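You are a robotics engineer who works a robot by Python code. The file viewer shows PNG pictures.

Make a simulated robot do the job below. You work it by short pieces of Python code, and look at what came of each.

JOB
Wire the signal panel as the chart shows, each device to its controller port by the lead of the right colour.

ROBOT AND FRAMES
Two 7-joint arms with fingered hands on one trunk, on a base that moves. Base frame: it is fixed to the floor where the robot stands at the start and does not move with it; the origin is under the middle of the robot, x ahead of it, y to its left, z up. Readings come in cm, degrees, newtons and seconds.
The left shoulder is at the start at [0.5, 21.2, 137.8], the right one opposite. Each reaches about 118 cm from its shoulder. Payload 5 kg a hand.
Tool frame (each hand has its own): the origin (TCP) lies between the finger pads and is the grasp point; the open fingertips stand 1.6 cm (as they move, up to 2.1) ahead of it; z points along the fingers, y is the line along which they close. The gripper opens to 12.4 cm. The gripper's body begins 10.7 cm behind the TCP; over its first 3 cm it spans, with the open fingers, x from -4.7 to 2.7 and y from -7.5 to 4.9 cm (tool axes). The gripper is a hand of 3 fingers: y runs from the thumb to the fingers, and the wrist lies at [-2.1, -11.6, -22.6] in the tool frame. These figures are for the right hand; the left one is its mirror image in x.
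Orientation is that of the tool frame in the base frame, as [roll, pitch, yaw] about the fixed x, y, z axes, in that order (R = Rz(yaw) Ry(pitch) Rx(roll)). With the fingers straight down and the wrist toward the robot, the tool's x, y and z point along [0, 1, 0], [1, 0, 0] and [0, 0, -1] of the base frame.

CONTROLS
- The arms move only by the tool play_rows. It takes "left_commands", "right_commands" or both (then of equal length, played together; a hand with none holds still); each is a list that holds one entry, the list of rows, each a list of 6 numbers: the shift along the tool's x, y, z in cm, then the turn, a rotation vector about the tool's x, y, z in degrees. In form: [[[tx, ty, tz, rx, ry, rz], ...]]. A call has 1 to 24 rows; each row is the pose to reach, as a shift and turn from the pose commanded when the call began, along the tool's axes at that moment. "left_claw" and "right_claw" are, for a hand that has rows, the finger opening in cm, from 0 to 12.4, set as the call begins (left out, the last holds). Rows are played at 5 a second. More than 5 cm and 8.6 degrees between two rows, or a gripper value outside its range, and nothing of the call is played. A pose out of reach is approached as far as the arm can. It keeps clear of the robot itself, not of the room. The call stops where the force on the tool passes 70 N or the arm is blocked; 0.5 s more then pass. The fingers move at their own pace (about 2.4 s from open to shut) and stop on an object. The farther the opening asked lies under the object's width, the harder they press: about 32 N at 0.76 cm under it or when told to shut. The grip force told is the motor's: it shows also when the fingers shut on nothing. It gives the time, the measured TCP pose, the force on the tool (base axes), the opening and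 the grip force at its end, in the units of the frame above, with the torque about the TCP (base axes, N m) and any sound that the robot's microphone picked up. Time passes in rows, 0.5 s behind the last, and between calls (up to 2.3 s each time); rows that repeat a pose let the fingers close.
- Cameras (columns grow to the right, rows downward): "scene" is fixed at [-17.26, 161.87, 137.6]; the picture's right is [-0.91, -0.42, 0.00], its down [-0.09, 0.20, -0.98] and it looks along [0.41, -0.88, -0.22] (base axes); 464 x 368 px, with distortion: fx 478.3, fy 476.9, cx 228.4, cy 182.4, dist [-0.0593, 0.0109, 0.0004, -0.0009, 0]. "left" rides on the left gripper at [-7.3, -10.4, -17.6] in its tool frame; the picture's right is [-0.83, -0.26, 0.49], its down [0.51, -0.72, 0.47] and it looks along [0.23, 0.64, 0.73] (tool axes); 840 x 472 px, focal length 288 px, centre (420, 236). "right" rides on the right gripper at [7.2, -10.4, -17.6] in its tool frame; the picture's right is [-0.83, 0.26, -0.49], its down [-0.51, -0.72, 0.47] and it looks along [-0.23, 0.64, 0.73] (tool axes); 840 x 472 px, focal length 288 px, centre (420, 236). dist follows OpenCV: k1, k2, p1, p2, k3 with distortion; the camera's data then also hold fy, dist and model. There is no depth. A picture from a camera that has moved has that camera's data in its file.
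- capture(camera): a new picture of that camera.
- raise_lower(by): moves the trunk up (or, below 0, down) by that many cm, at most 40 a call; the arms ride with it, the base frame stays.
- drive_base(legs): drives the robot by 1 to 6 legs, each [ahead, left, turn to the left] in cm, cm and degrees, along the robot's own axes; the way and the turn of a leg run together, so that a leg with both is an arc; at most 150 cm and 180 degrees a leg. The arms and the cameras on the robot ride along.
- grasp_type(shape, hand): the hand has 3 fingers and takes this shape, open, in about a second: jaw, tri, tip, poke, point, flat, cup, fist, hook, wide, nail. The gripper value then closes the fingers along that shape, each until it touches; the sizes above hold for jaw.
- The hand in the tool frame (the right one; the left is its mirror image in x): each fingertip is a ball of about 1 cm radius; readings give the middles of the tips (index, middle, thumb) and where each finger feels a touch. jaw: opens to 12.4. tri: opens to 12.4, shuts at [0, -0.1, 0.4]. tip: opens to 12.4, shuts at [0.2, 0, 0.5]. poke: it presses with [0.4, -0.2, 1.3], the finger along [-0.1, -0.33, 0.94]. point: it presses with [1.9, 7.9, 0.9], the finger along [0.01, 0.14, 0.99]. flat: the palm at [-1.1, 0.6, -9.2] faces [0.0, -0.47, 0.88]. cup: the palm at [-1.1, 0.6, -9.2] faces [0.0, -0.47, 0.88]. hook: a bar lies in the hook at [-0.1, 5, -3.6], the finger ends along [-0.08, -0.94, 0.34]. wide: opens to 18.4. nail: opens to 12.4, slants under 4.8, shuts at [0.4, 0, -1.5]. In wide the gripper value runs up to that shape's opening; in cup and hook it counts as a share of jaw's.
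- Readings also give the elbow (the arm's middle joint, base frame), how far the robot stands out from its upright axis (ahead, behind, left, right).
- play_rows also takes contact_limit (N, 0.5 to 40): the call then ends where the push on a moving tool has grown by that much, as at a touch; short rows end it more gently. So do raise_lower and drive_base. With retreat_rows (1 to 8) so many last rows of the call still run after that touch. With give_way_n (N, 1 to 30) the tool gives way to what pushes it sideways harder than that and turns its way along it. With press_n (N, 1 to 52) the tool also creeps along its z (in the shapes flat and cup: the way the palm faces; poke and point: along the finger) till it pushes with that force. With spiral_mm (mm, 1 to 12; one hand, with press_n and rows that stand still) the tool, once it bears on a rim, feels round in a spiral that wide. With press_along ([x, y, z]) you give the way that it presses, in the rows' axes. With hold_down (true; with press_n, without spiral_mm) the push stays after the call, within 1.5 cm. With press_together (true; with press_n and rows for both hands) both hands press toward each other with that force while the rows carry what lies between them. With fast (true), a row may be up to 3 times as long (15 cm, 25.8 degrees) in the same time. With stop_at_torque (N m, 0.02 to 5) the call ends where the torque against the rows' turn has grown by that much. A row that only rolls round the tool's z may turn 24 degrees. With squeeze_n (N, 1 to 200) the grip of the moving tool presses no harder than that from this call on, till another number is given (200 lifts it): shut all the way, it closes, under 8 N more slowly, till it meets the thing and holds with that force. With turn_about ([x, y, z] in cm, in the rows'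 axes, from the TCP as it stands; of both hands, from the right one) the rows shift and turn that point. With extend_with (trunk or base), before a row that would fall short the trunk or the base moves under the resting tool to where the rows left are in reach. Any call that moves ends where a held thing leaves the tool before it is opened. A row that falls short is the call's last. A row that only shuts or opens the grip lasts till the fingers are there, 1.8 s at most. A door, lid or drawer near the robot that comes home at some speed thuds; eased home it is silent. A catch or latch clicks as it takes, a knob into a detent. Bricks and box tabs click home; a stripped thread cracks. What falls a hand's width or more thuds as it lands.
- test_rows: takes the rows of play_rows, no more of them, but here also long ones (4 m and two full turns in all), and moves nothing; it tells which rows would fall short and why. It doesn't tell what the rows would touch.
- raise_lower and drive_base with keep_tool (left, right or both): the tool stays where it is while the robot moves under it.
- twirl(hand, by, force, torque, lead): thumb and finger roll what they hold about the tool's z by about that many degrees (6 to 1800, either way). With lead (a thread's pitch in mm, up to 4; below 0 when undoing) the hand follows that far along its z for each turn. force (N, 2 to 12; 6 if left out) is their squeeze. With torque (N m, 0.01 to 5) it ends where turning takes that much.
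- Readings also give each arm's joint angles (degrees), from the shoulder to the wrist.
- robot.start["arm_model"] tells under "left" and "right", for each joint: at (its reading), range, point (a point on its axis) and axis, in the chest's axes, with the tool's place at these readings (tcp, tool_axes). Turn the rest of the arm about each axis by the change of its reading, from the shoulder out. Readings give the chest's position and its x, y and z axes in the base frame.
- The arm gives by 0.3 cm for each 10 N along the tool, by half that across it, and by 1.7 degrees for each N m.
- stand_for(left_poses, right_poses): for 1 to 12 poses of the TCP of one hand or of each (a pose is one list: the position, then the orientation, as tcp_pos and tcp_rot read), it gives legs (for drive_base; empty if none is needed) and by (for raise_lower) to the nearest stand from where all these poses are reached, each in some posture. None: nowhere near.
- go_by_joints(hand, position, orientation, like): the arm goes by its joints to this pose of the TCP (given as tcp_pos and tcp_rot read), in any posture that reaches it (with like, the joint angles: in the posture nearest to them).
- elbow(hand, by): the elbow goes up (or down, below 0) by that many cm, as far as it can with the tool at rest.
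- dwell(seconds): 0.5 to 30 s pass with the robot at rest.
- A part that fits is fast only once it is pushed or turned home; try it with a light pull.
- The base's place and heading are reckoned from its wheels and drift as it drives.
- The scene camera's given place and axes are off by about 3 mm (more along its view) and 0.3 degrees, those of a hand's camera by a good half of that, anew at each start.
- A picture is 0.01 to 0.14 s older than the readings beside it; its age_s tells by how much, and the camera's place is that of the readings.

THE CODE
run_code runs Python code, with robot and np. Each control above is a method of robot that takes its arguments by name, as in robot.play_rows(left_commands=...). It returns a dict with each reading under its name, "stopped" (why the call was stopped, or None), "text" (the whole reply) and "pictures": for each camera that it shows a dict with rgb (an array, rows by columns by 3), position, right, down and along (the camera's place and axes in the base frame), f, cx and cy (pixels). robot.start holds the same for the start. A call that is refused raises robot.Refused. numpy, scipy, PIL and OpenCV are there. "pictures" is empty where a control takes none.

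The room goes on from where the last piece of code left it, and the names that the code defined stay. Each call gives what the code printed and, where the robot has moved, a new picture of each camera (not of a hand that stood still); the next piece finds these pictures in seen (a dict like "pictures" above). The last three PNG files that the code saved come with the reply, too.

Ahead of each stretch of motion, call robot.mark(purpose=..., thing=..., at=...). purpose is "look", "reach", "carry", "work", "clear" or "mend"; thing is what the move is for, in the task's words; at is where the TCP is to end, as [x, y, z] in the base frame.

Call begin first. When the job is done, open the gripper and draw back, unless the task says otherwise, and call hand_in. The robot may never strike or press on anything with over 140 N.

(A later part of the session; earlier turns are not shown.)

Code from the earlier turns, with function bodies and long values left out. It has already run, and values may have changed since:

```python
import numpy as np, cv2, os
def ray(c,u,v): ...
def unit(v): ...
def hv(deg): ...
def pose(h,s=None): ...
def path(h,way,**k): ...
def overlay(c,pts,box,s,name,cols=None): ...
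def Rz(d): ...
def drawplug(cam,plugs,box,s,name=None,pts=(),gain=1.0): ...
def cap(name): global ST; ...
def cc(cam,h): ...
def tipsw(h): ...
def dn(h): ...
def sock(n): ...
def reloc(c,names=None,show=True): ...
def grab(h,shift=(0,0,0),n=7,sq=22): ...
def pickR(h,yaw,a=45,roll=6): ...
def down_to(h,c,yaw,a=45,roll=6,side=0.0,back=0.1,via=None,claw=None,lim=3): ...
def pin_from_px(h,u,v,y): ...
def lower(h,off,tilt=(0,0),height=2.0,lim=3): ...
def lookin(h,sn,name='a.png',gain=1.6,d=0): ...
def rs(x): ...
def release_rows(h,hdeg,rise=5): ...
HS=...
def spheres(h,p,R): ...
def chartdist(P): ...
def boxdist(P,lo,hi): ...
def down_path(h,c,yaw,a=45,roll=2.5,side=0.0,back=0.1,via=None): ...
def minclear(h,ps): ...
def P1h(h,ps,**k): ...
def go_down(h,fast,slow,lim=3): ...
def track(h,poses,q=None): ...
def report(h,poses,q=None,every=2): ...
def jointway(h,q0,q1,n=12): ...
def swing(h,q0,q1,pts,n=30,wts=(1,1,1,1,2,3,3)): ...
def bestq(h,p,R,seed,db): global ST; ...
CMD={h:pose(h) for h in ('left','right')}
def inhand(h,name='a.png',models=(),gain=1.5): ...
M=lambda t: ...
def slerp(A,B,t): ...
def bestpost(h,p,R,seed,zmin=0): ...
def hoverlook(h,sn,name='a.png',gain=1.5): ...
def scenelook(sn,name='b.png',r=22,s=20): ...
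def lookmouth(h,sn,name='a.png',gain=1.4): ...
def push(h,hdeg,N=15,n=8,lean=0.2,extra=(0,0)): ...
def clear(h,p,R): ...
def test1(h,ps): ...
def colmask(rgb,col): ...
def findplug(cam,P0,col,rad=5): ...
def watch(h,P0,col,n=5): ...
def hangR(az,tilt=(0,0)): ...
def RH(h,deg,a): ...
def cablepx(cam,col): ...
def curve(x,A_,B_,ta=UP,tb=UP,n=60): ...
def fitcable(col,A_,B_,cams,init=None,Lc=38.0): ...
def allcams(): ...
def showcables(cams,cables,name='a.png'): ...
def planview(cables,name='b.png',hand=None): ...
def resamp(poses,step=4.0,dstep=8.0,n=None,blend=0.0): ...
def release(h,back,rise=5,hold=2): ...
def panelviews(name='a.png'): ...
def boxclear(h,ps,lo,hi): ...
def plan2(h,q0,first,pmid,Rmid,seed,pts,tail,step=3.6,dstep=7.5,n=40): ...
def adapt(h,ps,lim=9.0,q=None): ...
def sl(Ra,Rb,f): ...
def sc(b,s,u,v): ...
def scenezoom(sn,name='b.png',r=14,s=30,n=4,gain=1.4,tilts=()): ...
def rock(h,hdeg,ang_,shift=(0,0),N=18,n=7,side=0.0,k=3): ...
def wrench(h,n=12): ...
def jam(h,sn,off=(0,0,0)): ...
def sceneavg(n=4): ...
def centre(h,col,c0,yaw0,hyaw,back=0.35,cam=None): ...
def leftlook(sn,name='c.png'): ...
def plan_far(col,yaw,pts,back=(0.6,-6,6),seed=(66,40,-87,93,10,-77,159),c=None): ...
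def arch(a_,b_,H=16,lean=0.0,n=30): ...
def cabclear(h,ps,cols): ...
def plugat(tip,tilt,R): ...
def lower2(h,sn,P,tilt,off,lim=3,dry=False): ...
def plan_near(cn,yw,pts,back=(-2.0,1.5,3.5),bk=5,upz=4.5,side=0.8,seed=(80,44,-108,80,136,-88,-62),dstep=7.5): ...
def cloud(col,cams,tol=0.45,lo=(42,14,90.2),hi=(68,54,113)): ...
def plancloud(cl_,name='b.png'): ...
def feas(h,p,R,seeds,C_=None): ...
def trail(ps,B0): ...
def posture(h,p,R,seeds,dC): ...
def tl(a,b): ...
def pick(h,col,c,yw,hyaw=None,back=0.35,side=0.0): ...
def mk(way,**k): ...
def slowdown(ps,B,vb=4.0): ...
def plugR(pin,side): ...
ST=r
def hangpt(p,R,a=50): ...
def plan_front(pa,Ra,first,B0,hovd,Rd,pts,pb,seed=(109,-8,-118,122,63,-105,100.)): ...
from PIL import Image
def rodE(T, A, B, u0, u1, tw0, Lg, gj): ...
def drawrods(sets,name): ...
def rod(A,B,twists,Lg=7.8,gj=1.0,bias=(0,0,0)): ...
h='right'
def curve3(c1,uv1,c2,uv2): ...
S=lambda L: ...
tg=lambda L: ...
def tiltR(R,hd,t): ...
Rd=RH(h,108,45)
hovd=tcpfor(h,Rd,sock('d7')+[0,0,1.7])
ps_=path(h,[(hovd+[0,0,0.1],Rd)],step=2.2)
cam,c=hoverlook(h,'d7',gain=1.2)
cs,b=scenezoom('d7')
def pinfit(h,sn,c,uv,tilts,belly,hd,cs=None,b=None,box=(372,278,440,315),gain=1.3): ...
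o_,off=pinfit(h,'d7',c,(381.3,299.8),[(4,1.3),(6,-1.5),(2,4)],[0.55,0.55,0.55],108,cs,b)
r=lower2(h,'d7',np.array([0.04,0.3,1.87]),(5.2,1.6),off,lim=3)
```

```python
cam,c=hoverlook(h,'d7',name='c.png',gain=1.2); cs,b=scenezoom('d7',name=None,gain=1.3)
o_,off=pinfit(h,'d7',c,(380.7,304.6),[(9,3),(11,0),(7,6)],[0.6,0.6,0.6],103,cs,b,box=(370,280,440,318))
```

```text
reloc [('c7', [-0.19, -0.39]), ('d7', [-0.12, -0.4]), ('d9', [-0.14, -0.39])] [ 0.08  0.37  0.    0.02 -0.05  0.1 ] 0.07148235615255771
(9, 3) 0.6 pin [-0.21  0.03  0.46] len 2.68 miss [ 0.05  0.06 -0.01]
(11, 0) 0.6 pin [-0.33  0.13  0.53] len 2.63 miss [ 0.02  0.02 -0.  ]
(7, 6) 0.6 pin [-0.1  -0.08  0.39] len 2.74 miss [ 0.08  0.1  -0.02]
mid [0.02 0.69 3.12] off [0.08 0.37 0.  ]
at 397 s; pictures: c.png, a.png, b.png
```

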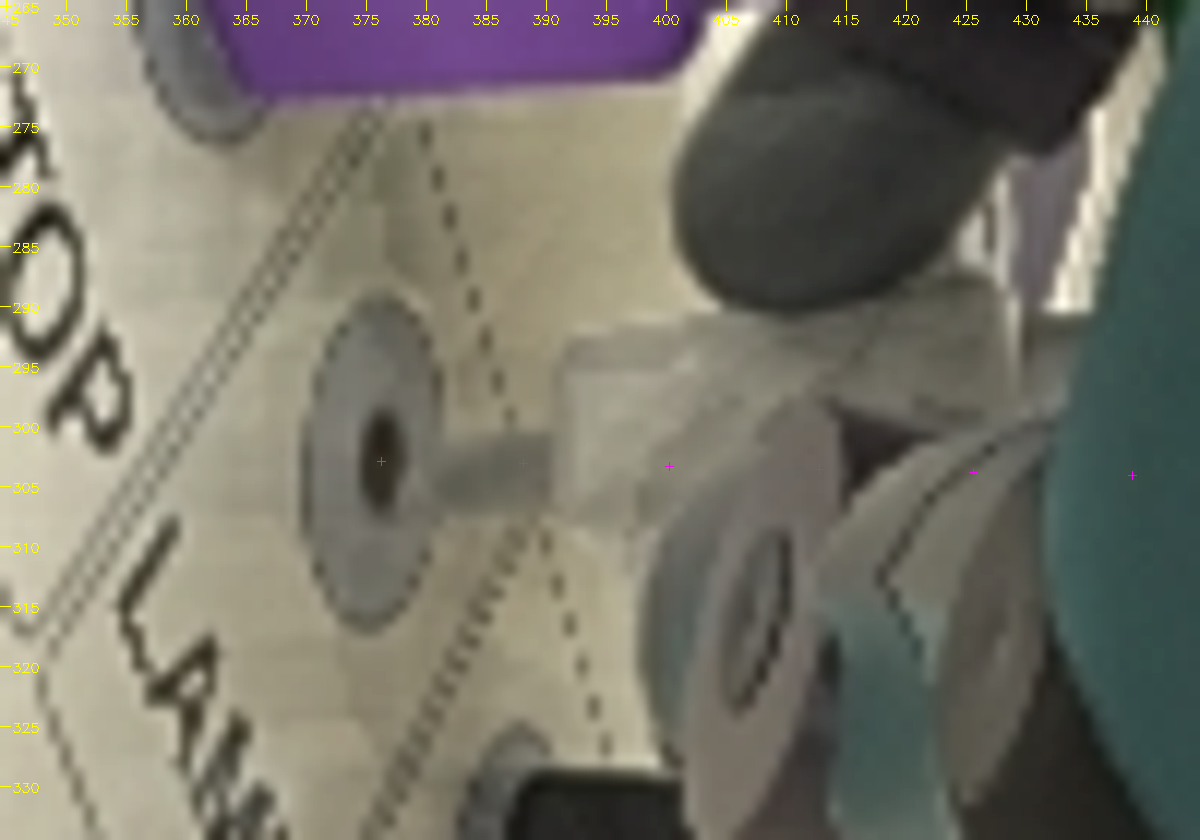

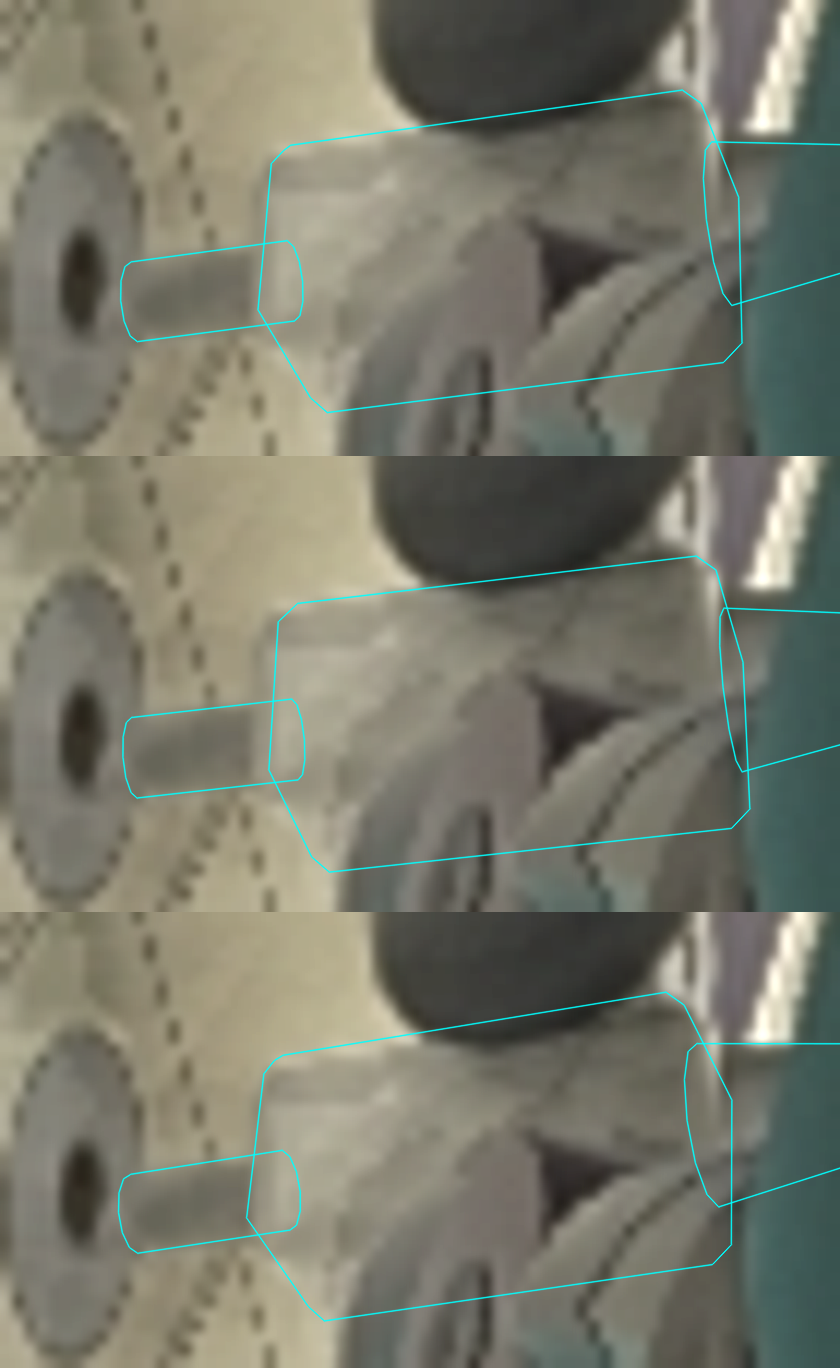

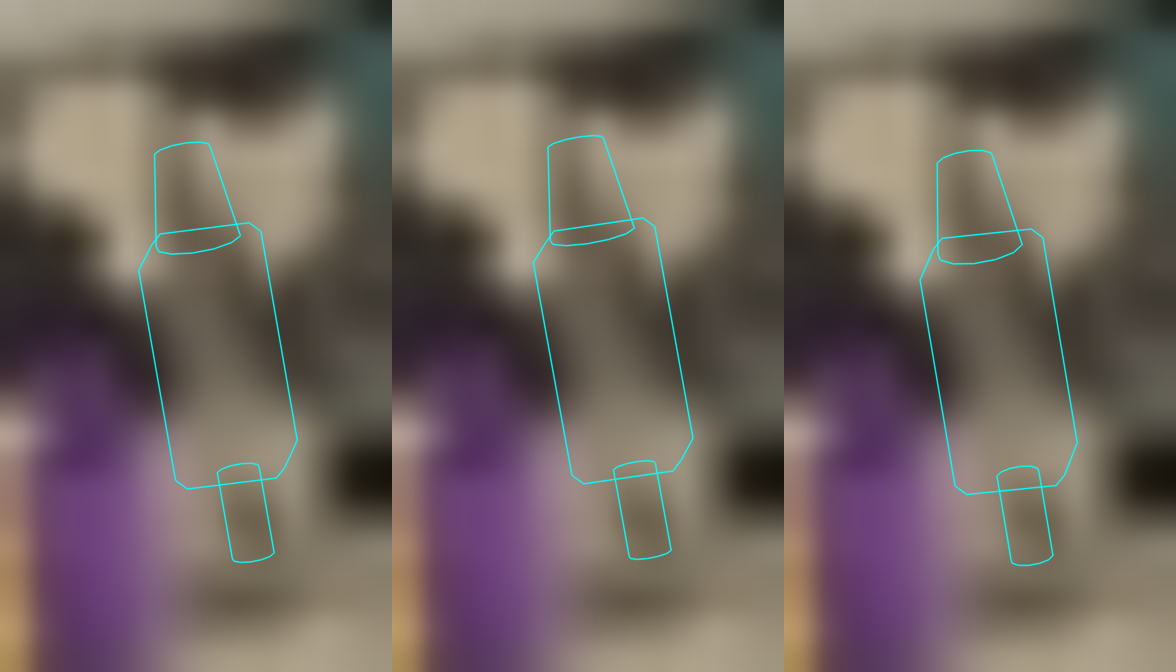

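```python
r=lower2(h,'d7',np.array([-0.18,0.0,0.44]),(9.0,2.8),off,lim=4)
lookin(h,'d7',d=0.75,gain=1.3); scenezoom('d7',gain=1.3); jam(h,'d7',off); print(r['right_fingertips'])
```

```text
[ 1.58 -0.92  2.7 ] every row is in reach {'chart': (22.5, 11, 0), 'wall': (39.6, 11, 0), 'panel': (0.0, 0, 8), 'table': (4.0, 0, 8)}
right err [-0.09 -0.16  1.04] 0.52
t 399.0 stopped: stopped in row 8 (right hand): the force on the tool changed by as much as was asked; the commanded pose now lies on the row's line, as far along as the tool got
right p [47.35, 27.81, 93.2] rot [158.9, 42.9, 93.6] F [0.5, 0.1, 4.2] w 0.88 g 22.1 q [76.3, 35.4, -116.4, 127.9, -5.1, -110.3, 72.3] elb [33.99, -4.67, 122.24]
  | right_touch: [[0.41, 0.54, 0.48], -, [0.01, -0.83, 0.27]]
  | right joints allow a turn about the tool's z of: [140.0, -260.0]
  | stops so far: 1
  | stopped in row 8 (right hand): the force on the tool changed by as much as was asked; the commanded pose now lies on the row's line, as far along as the tool got
depth -0.041443988199105775
F [0.5 0.1 4.2] T [12. -2. -7.] top pressed toward (N cm): [-0.6 14.2]
[[0.57, 1.07, 0.55], [-1.18, -0.29, -7.18], [-0.25, -1.58, 0.27]]
at 399 s; pictures: scene, right, a.png, b.png
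```

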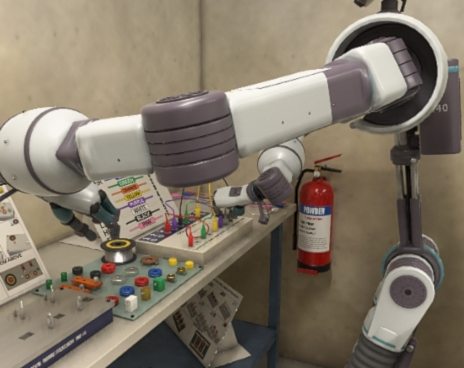

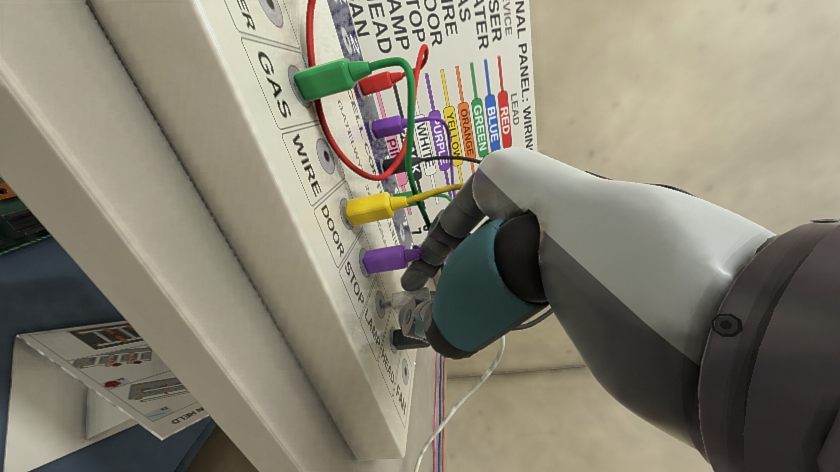

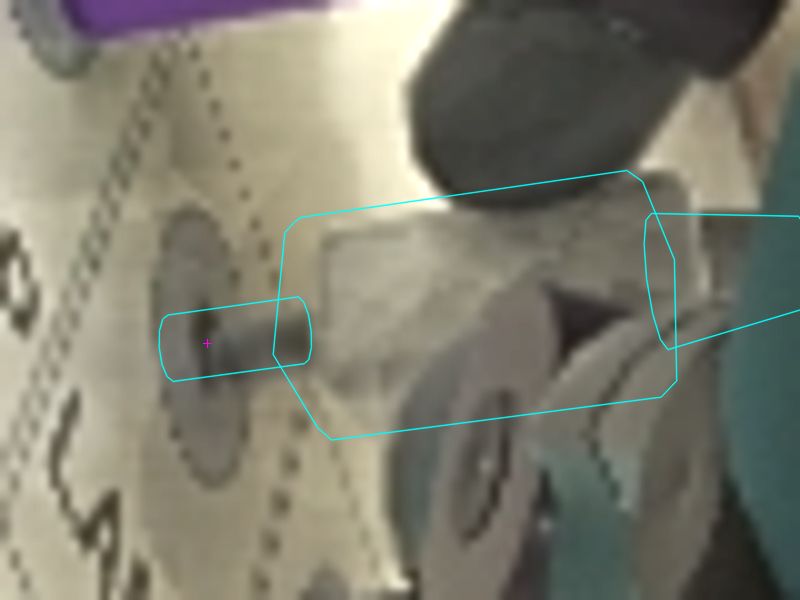

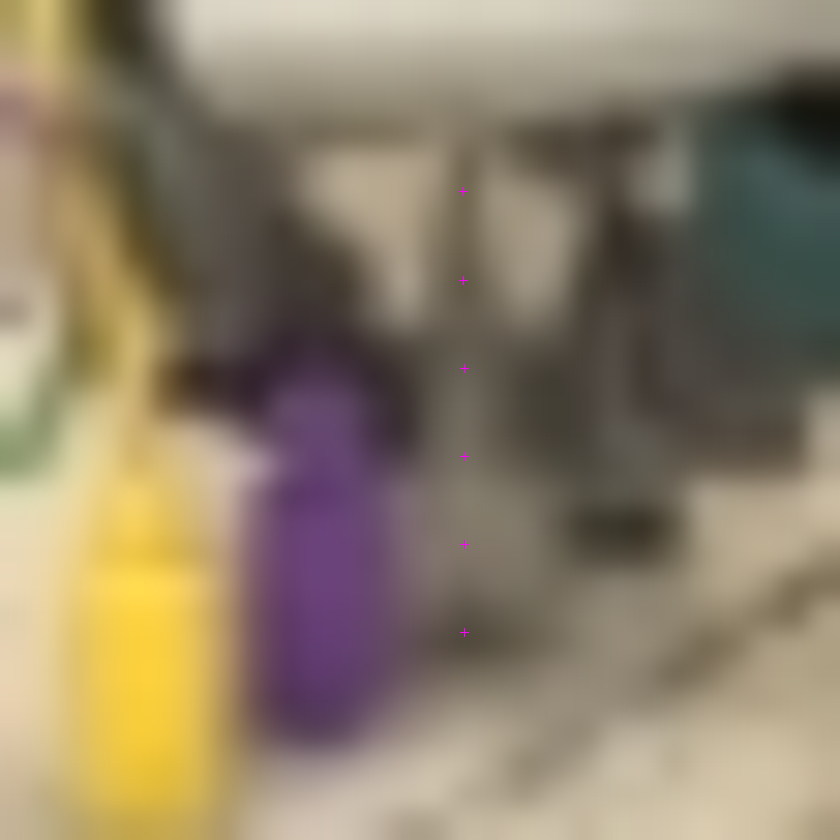

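```python
r=push(h,104,N=11,lean=0.0,n=5,extra=(0.05,0.04))
lookin(h,'d7',d=0.4,gain=1.3); scenezoom('d7',gain=1.3); jam(h,'d7',off)
```

```text
right err [-0.02  0.17 -0.2 ] 0.62
t 400.3 stopped: None
right p [47.38, 28.02, 93.0] rot [158.6, 42.8, 93.3] F [0.1, 0.3, 6.6] w 0.88 g 21.8 q [75.9, 35.2, -116.4, 127.5, -5.5, -110.2, 72.5] elb [33.88, -4.39, 121.49]
  | left_mean force: [0.3, 0.16, -0.07]
  | right_mean force: [1.12, 0.14, 7.29]
  | right_touch: [[0.34, 0.45, 0.45], -, [0.13, -0.79, 0.28]]
  | right joints allow a turn about the tool's z of: [140.0, -260.0]
  | stops so far: 1
no snap [[0.57, 1.07, 0.55], [-1.18, -0.29, -7.18], [-0.36, -1.47, 0.21]]
F [0.1 0.3 6.6] T [19. -7. -4.] top pressed toward (N cm): [ 5.4 23.5]
at 400 s; pictures: scene, a.png, b.png
```

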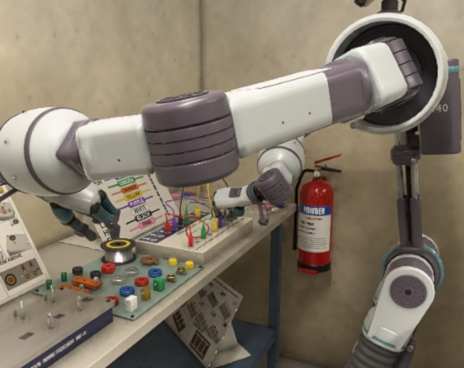

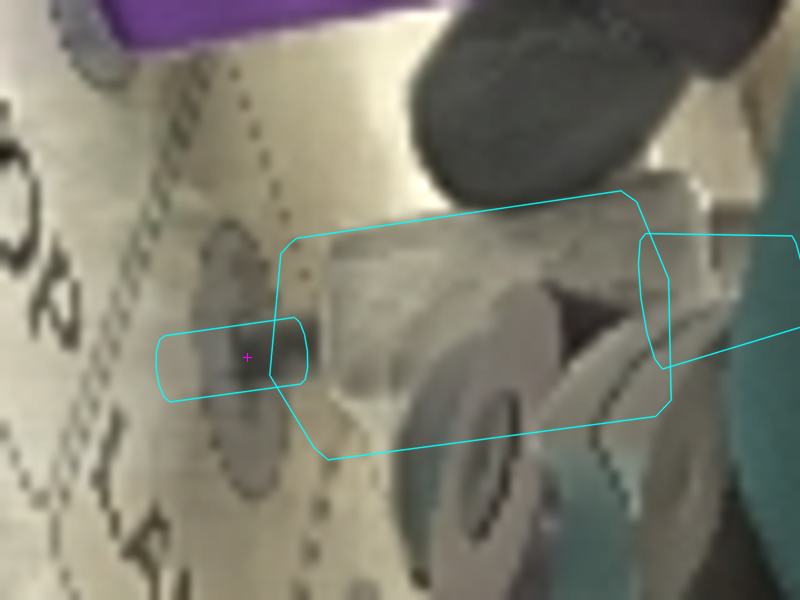

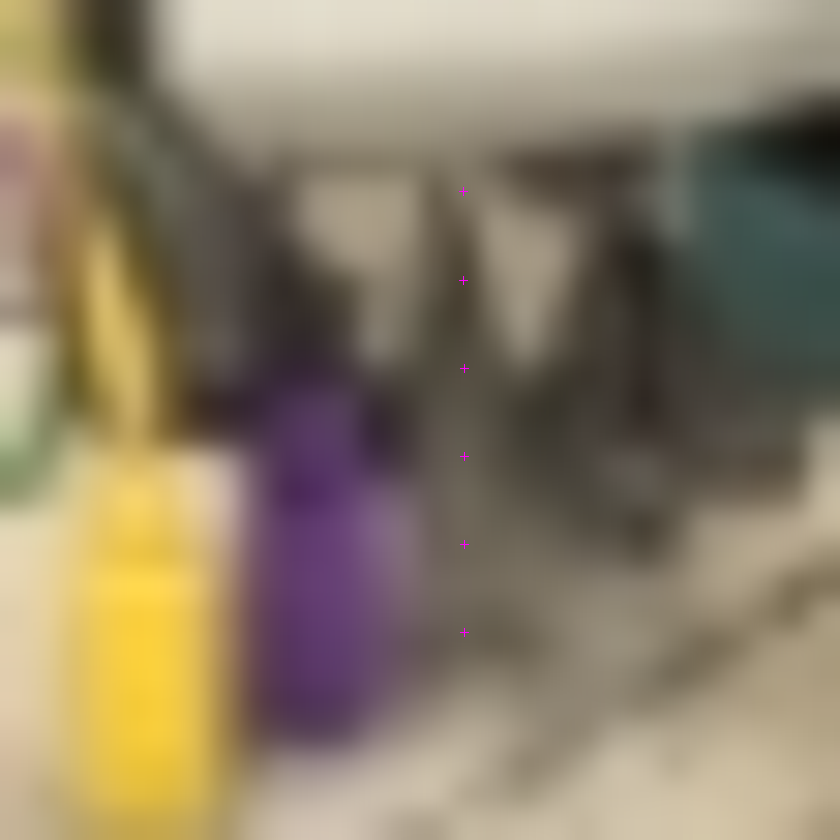

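```python
p,R=pose(h); S_,rr=spheres(h,p+off,R)
for i in range(len(rr)-4): print(i,HS[i,:3],np.round(S_[i]-sock('d6'),1),rr[i])
print('d6 tail in tool',R.T@(sock('d6')+[0,0,3.9]-off-p),' +1.5',R.T@(sock('d6')+[0,0,5.4]-off-p),'d5 tail',R.T@(sock('d5')+[0,0,3.9]-off-p))
a=reloc(cc(cap(h)[0],h)); overlay(a,[sock('d6')+[0,0,z] for z in range(7)],(340,170,500,330),6,'a.png')
cl=cc(cap('left')[0],'left'); overlay(cl,[sock('d6')+[0,0,z] for z in range(7)],(320,375,400,445),12,'b.png')
```

```text
0 [ 0.  -2.4  0.4] [-2.2 -3.9  2.1] 1.25
1 [ 0.  -3.4 -1.9] [-4.1 -2.8  3.4] 1.4
2 [ 0.  -3.8 -3.5] [-5.1 -2.   4.4] 1.2
3 [ 0.  -4.1 -5.1] [-6.  -1.1  5.4] 1.5
4 [ 0.  -4.3 -8.5] [-7.5  0.9  7.7] 2.0
5 [  0.   -4.5 -12. ] [-9.1  3.  10. ] 2.3
6 [0.2 2.3 0.5] [ 2.1 -2.4  3.1] 1.25
7 [ 0.3   3.45 -1.2 ] [ 2.5 -1.   4.5] 1.3
8 [ 0.6  4.6 -3.8] [2.5 1.2 6.4] 1.3
9 [ 0.8  4.5 -6.5] [1.3 2.9 8.1] 1.4
10 [ 0.8  4.  -9. ] [-0.2  4.3  9.7] 1.8
11 [-1.4  5.9 -3.3] [ 3.9 -0.2  7.8] 1.3
12 [-1.4  3.9 -3.4] [ 2.1 -0.7  7.3] 1.1
13 [-1.4  1.9 -3.5] [ 0.2 -1.3  6.9] 1.2
14 [-1.3 -0.4 -5.7] [-2.8 -0.6  7.7] 1.0
15 [-1.6  4.8 -6.5] [1.7 1.3 9.8] 1.4
16 [-1.8  4.  -9. ] [-0.1  2.4 11.4] 1.8
17 [  0.3   1.  -11. ] [-3.7  4.3 10.6] 2.4
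18 [ -2.3   1.  -11. ] [-3.6  2.4 12.3] 2.4
19 [  0.3  -2.  -13. ] [-7.3  4.6 11.1] 2.4
20 [ -2.3  -2.  -13. ] [-7.1  2.7 12.9] 2.4
d6 tail in tool [ 1.56  1.32 -2.35]  +1.5 [ 0.54  1.72 -3.37] d5 tail [ 4.34  2.48 -4.66]
reloc [('c2', [-0.15, -0.53]), ('d9', [-0.04, -0.38])] [-0.06  0.44  0.04  0.04 -0.02  0.07] 0.0529436363896707
at 400 s; pictures: a.png, b.png
```

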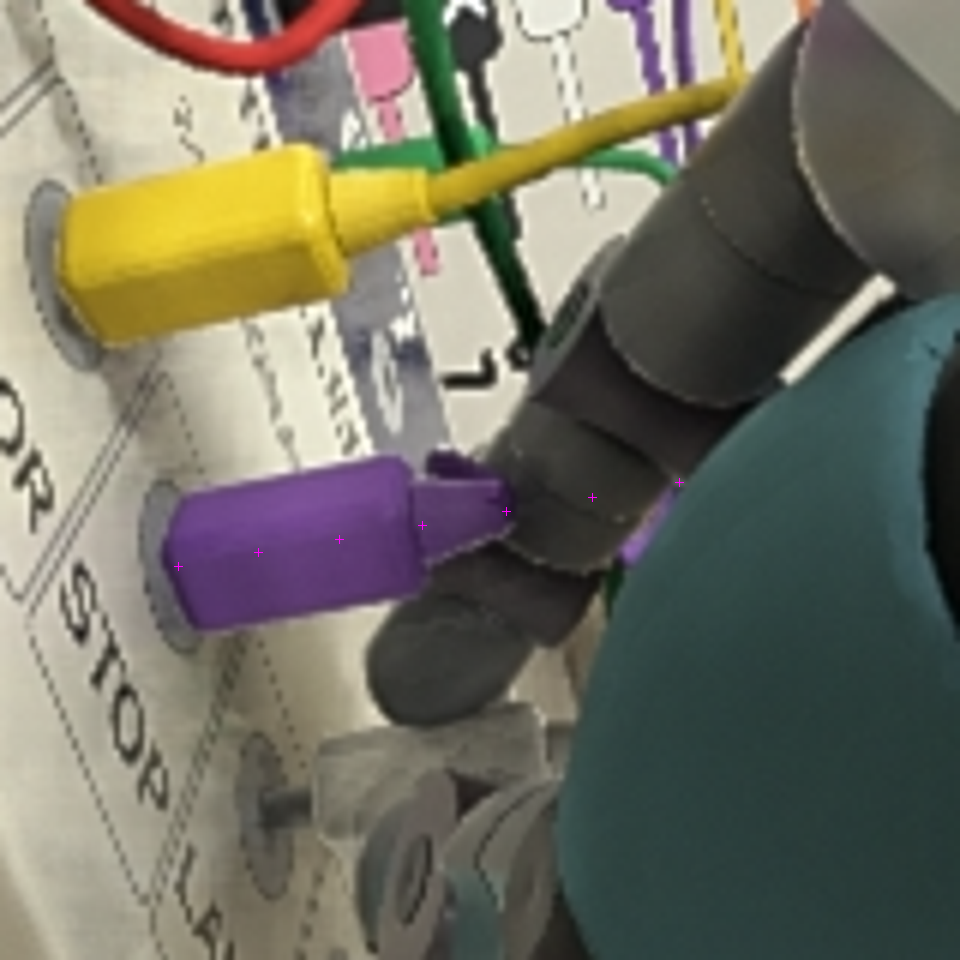

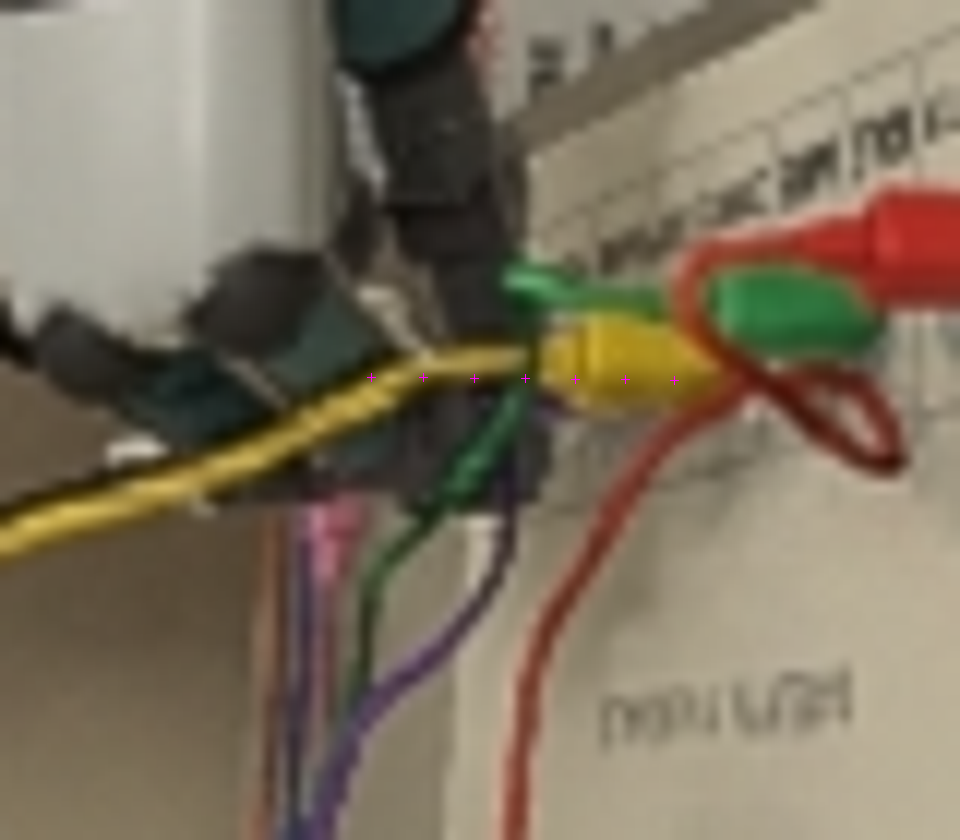

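```python
def spin(h,ax_pt,deg,n=4,extra=2):
    p,R=CMD[h]; ax_pt=np.array(ax_pt,float); ps=[]
    for i in range(1,n+1):
        Q=Rz(deg*i/n); ps.append((ax_pt+Q@(p-ax_pt),Q@R))
    return ps+[ps[-1]]*extra
ps_=spin(h,sock('d7')-off,-14); t=test1(h,ps_); print(t,minclear(h,ps_)); assert 'every row' in t
r=P1h(h,ps_,press_n=9,press_along=dn(h)); print(r['right_fingertips'],'snap' in r['text'])
lookin(h,'d7',d=0.5,gain=1.3); scenezoom('d7',gain=1.3); jam(h,'d7',off)
```

```text
every row is in reach {'chart': (22.4, 11, 3), 'wall': (39.4, 11, 3), 'panel': (0.8, 0, 0), 'table': (4.8, 0, 0)}
right err [ 0.06  0.07 -1.59] 0.54
t 402.1 stopped: None
right p [47.65, 28.11, 91.41] rot [158.6, 43.3, 79.1] F [1.5, 2.1, 7.3] w 0.82 g 22.2 q [47.4, 32.8, -84.3, 120.3, -21.2, -116.4, 52.2] elb [23.86, -2.51, 106.74]
  | left_mean force: [-0.03, 0.08, 0.04]
  | right_mean force: [2.81, 1.23, 8.81]
  | right_touch: [[0.45, 0.59, 0.53], -, [-0.42, -0.57, 0.18]]
  | right joints allow a turn about the tool's z of: [120.0, -270.0]
  | stops so far: 1
[[0.61, 1.03, 0.53], [-1.18, -0.29, -7.18], [-0.8, -1.14, 0.04]] False
F [1.5 2.1 7.3] T [  5.  -1. -11.] top pressed toward (N cm): [-0.9  8.3]
at 402 s; pictures: scene, right, a.png, b.png
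```

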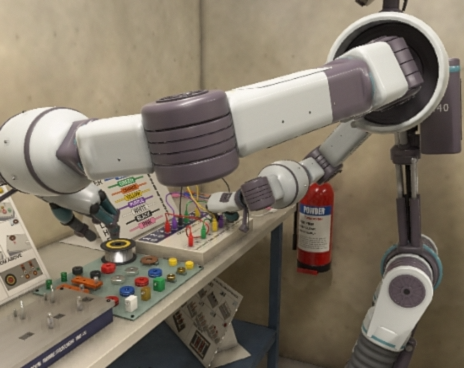

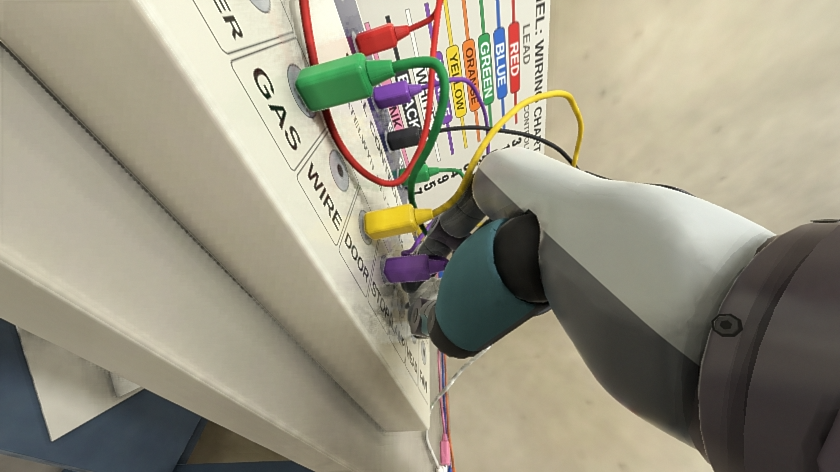

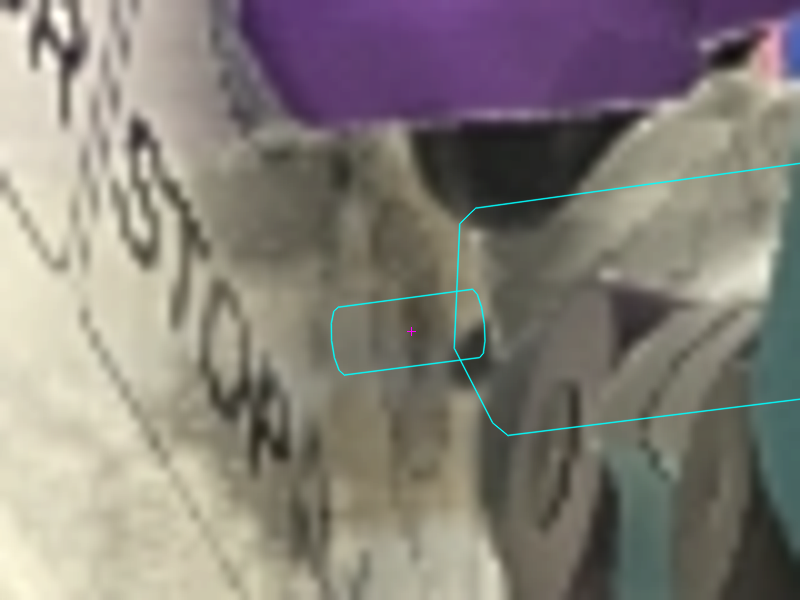

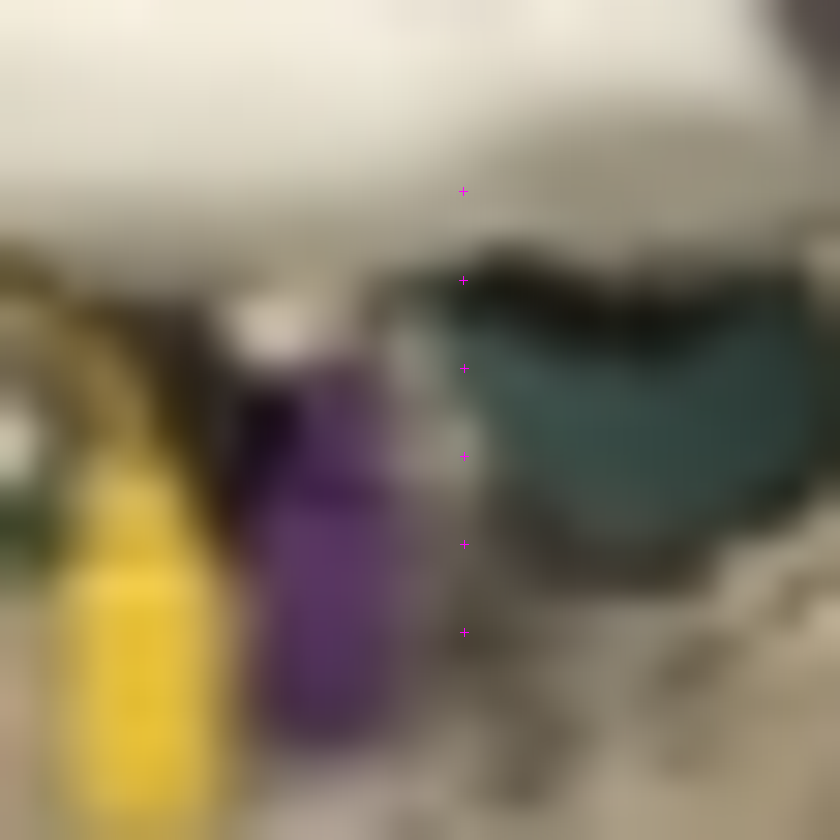

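```python
ims=[np.asarray(cap(h)[0]['rgb']).astype(float) for _ in range(4)]; a=reloc(cc(cap(h)[0],h)); a=dict(a); a['rgb']=np.clip(np.mean(ims,0)*1.25,0,255).astype(np.uint8)
overlay(a,[sock('d7')+[0,0,z] for z in range(4)]+[sock('d6'),sock('d5'),sock('d8')],(370,255,460,345),11,'a.png')
cl=cc(cap('left')[0],'left'); overlay(cl,[sock('d7')+[0,0,z] for z in range(7)],(320,375,400,445),12,'b.png')
cs=sceneavg(6); overlay(cs,[sock('d7')],(190,185,260,245),14,'c.png'); print(np.array(tipsw(h))+off-sock('d7'),ST['right_touch'])
```

```text
reloc [('d9', [-0.2, -0.35])] [ 0.29  0.09 -0.04  0.03 -0.    0.09] 0.05158772540380597
[[ 1.28  1.05  0.91]
 [-2.07  5.05  7.01]
 [-1.12  0.24  1.63]] [[0.45, 0.59, 0.53], None, [-0.42, -0.57, 0.18]]
at 402 s; pictures: a.png, b.png, c.png
```

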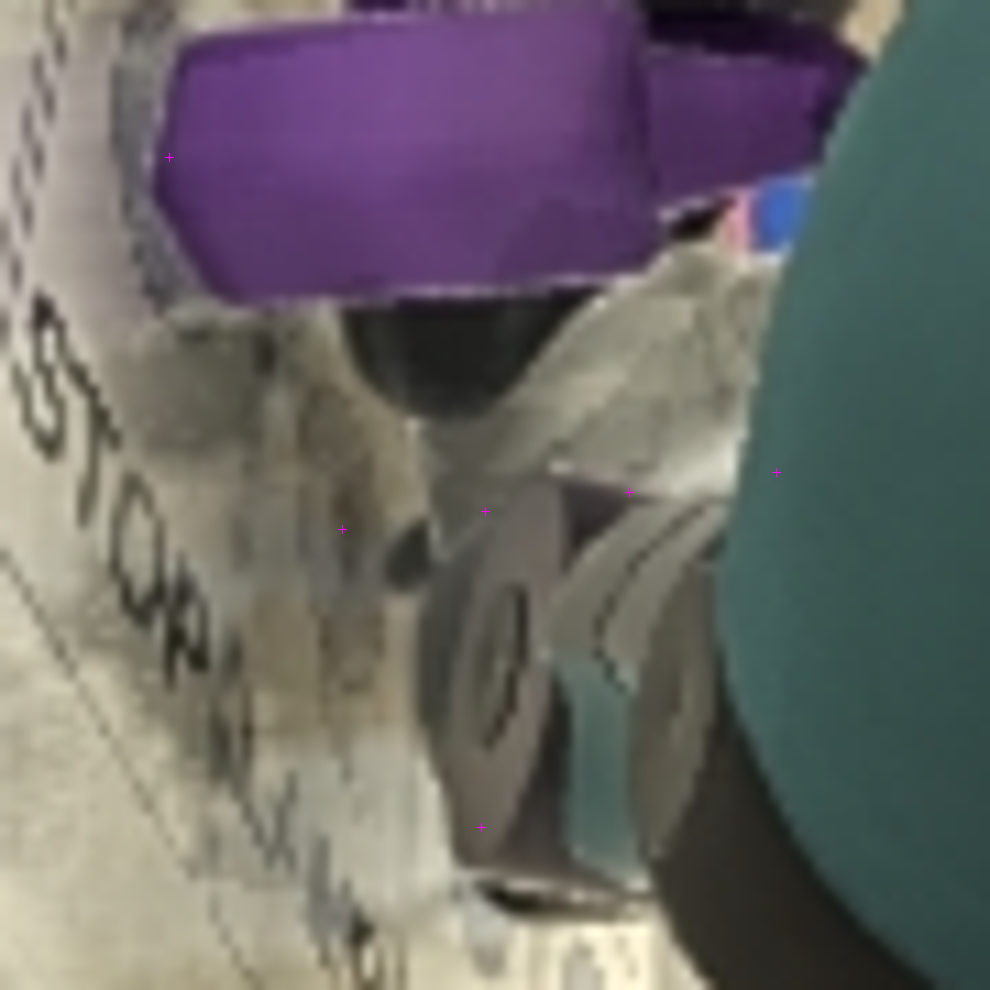

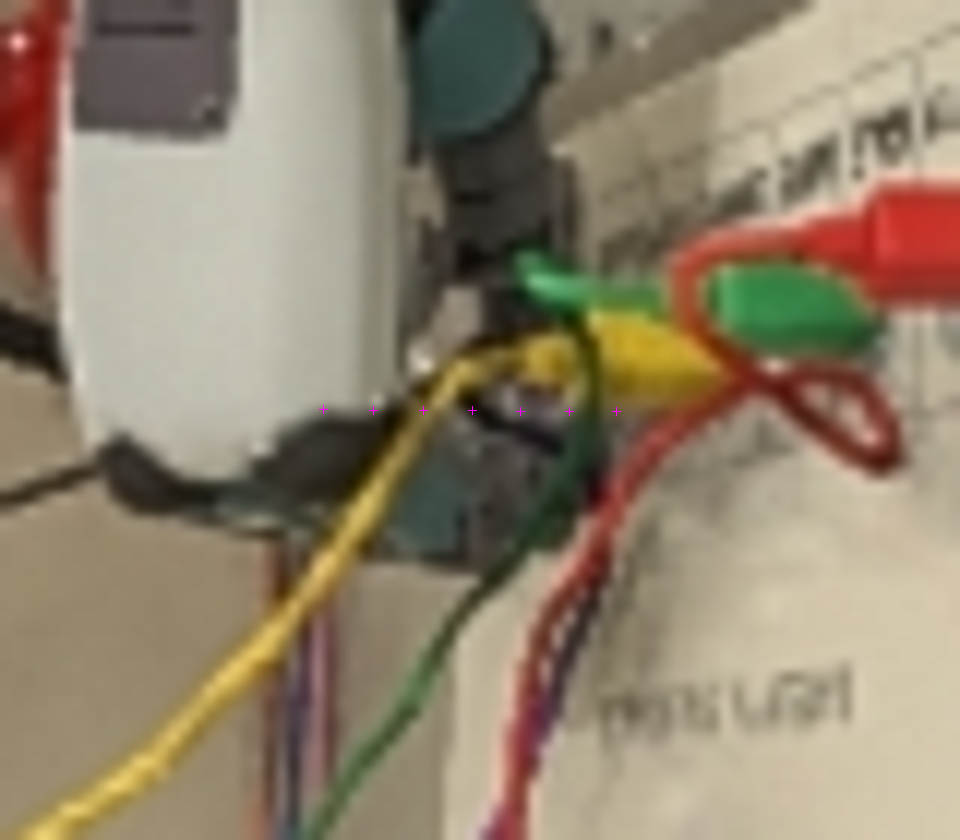

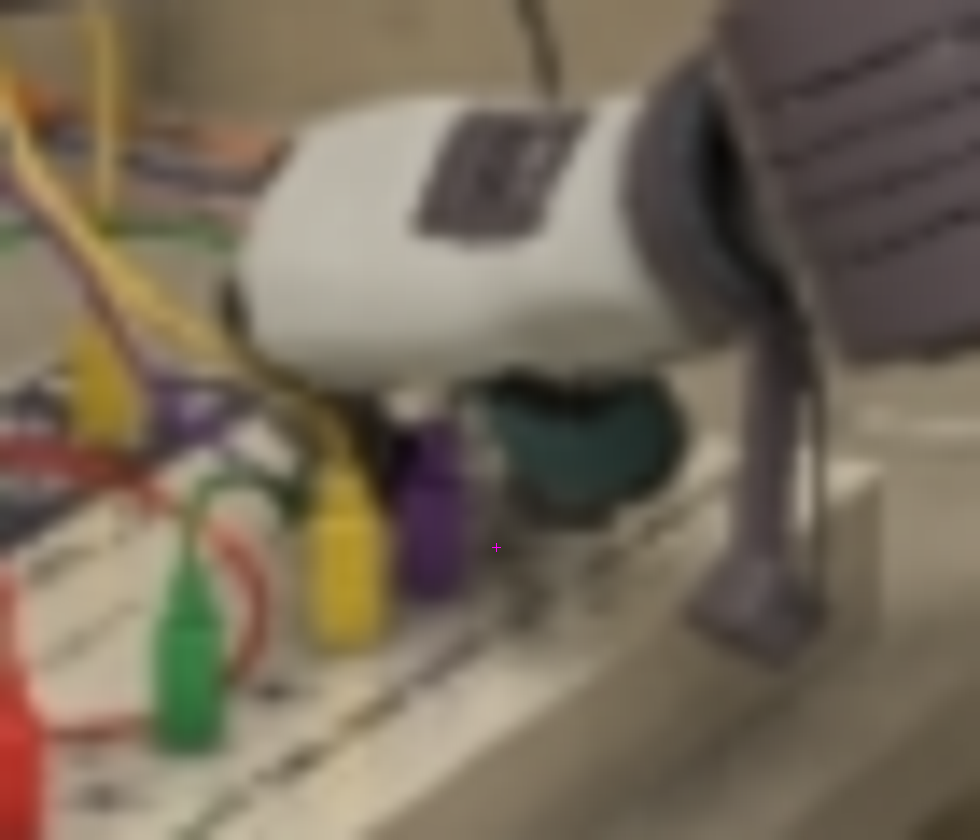

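```python
robot.mark(purpose='mend',thing='white plug tipped in the pinch at LAMP',at=[47.5,28,94.5])
p,R=pose(h); CMD[h]=(p,R)
ps_=path(h,[(p+[-0.1,-0.2,1.0],R),(p+[-0.3,-0.4,3.0],Rz(8)@R)],step=1.2,blend=0.5); print(len(ps_),test1(h,ps_))
r=P1h(h,ps_); print(r['right_fingertips'],r['right_touch'])
cam,c=hoverlook(h,'d7',gain=1.2); cs,b=scenezoom('d7',r=18,s=24)
```

```text
4 every row is in reach
right err [-0.07 -0.24 -0.06] 0.44
t 403.3 stopped: None
right p [47.28, 27.47, 94.35] rot [159.1, 43.1, 87.3] F [-0.5, -1.5, -0.3] w 0.7 g 10.1 q [42.0, 36.3, -76.9, 127.2, -25.7, -109.3, 42.3] elb [20.01, -5.3, 105.21]
  | right_touch: [[0.13, 0.51, 0.5], -, [-0.26, -0.86, 0.29]]
  | right joints allow a turn about the tool's z of: [130.0, -270.0]
  | stops so far: 1
[[0.37, 1.04, 0.54], [-1.18, -0.29, -7.18], [-0.56, -1.57, 0.37]] [[0.13, 0.51, 0.5], None, [-0.26, -0.86, 0.29]]
reloc [('c7', [-0.13, -0.32]), ('d7', [-0.1, -0.31]), ('d9', [-0.1, -0.27])] [ 0.03  0.33  0.03  0.   -0.    0.06] 0.07326341639196698
at 404 s; pictures: scene, right, a.png, b.png
```

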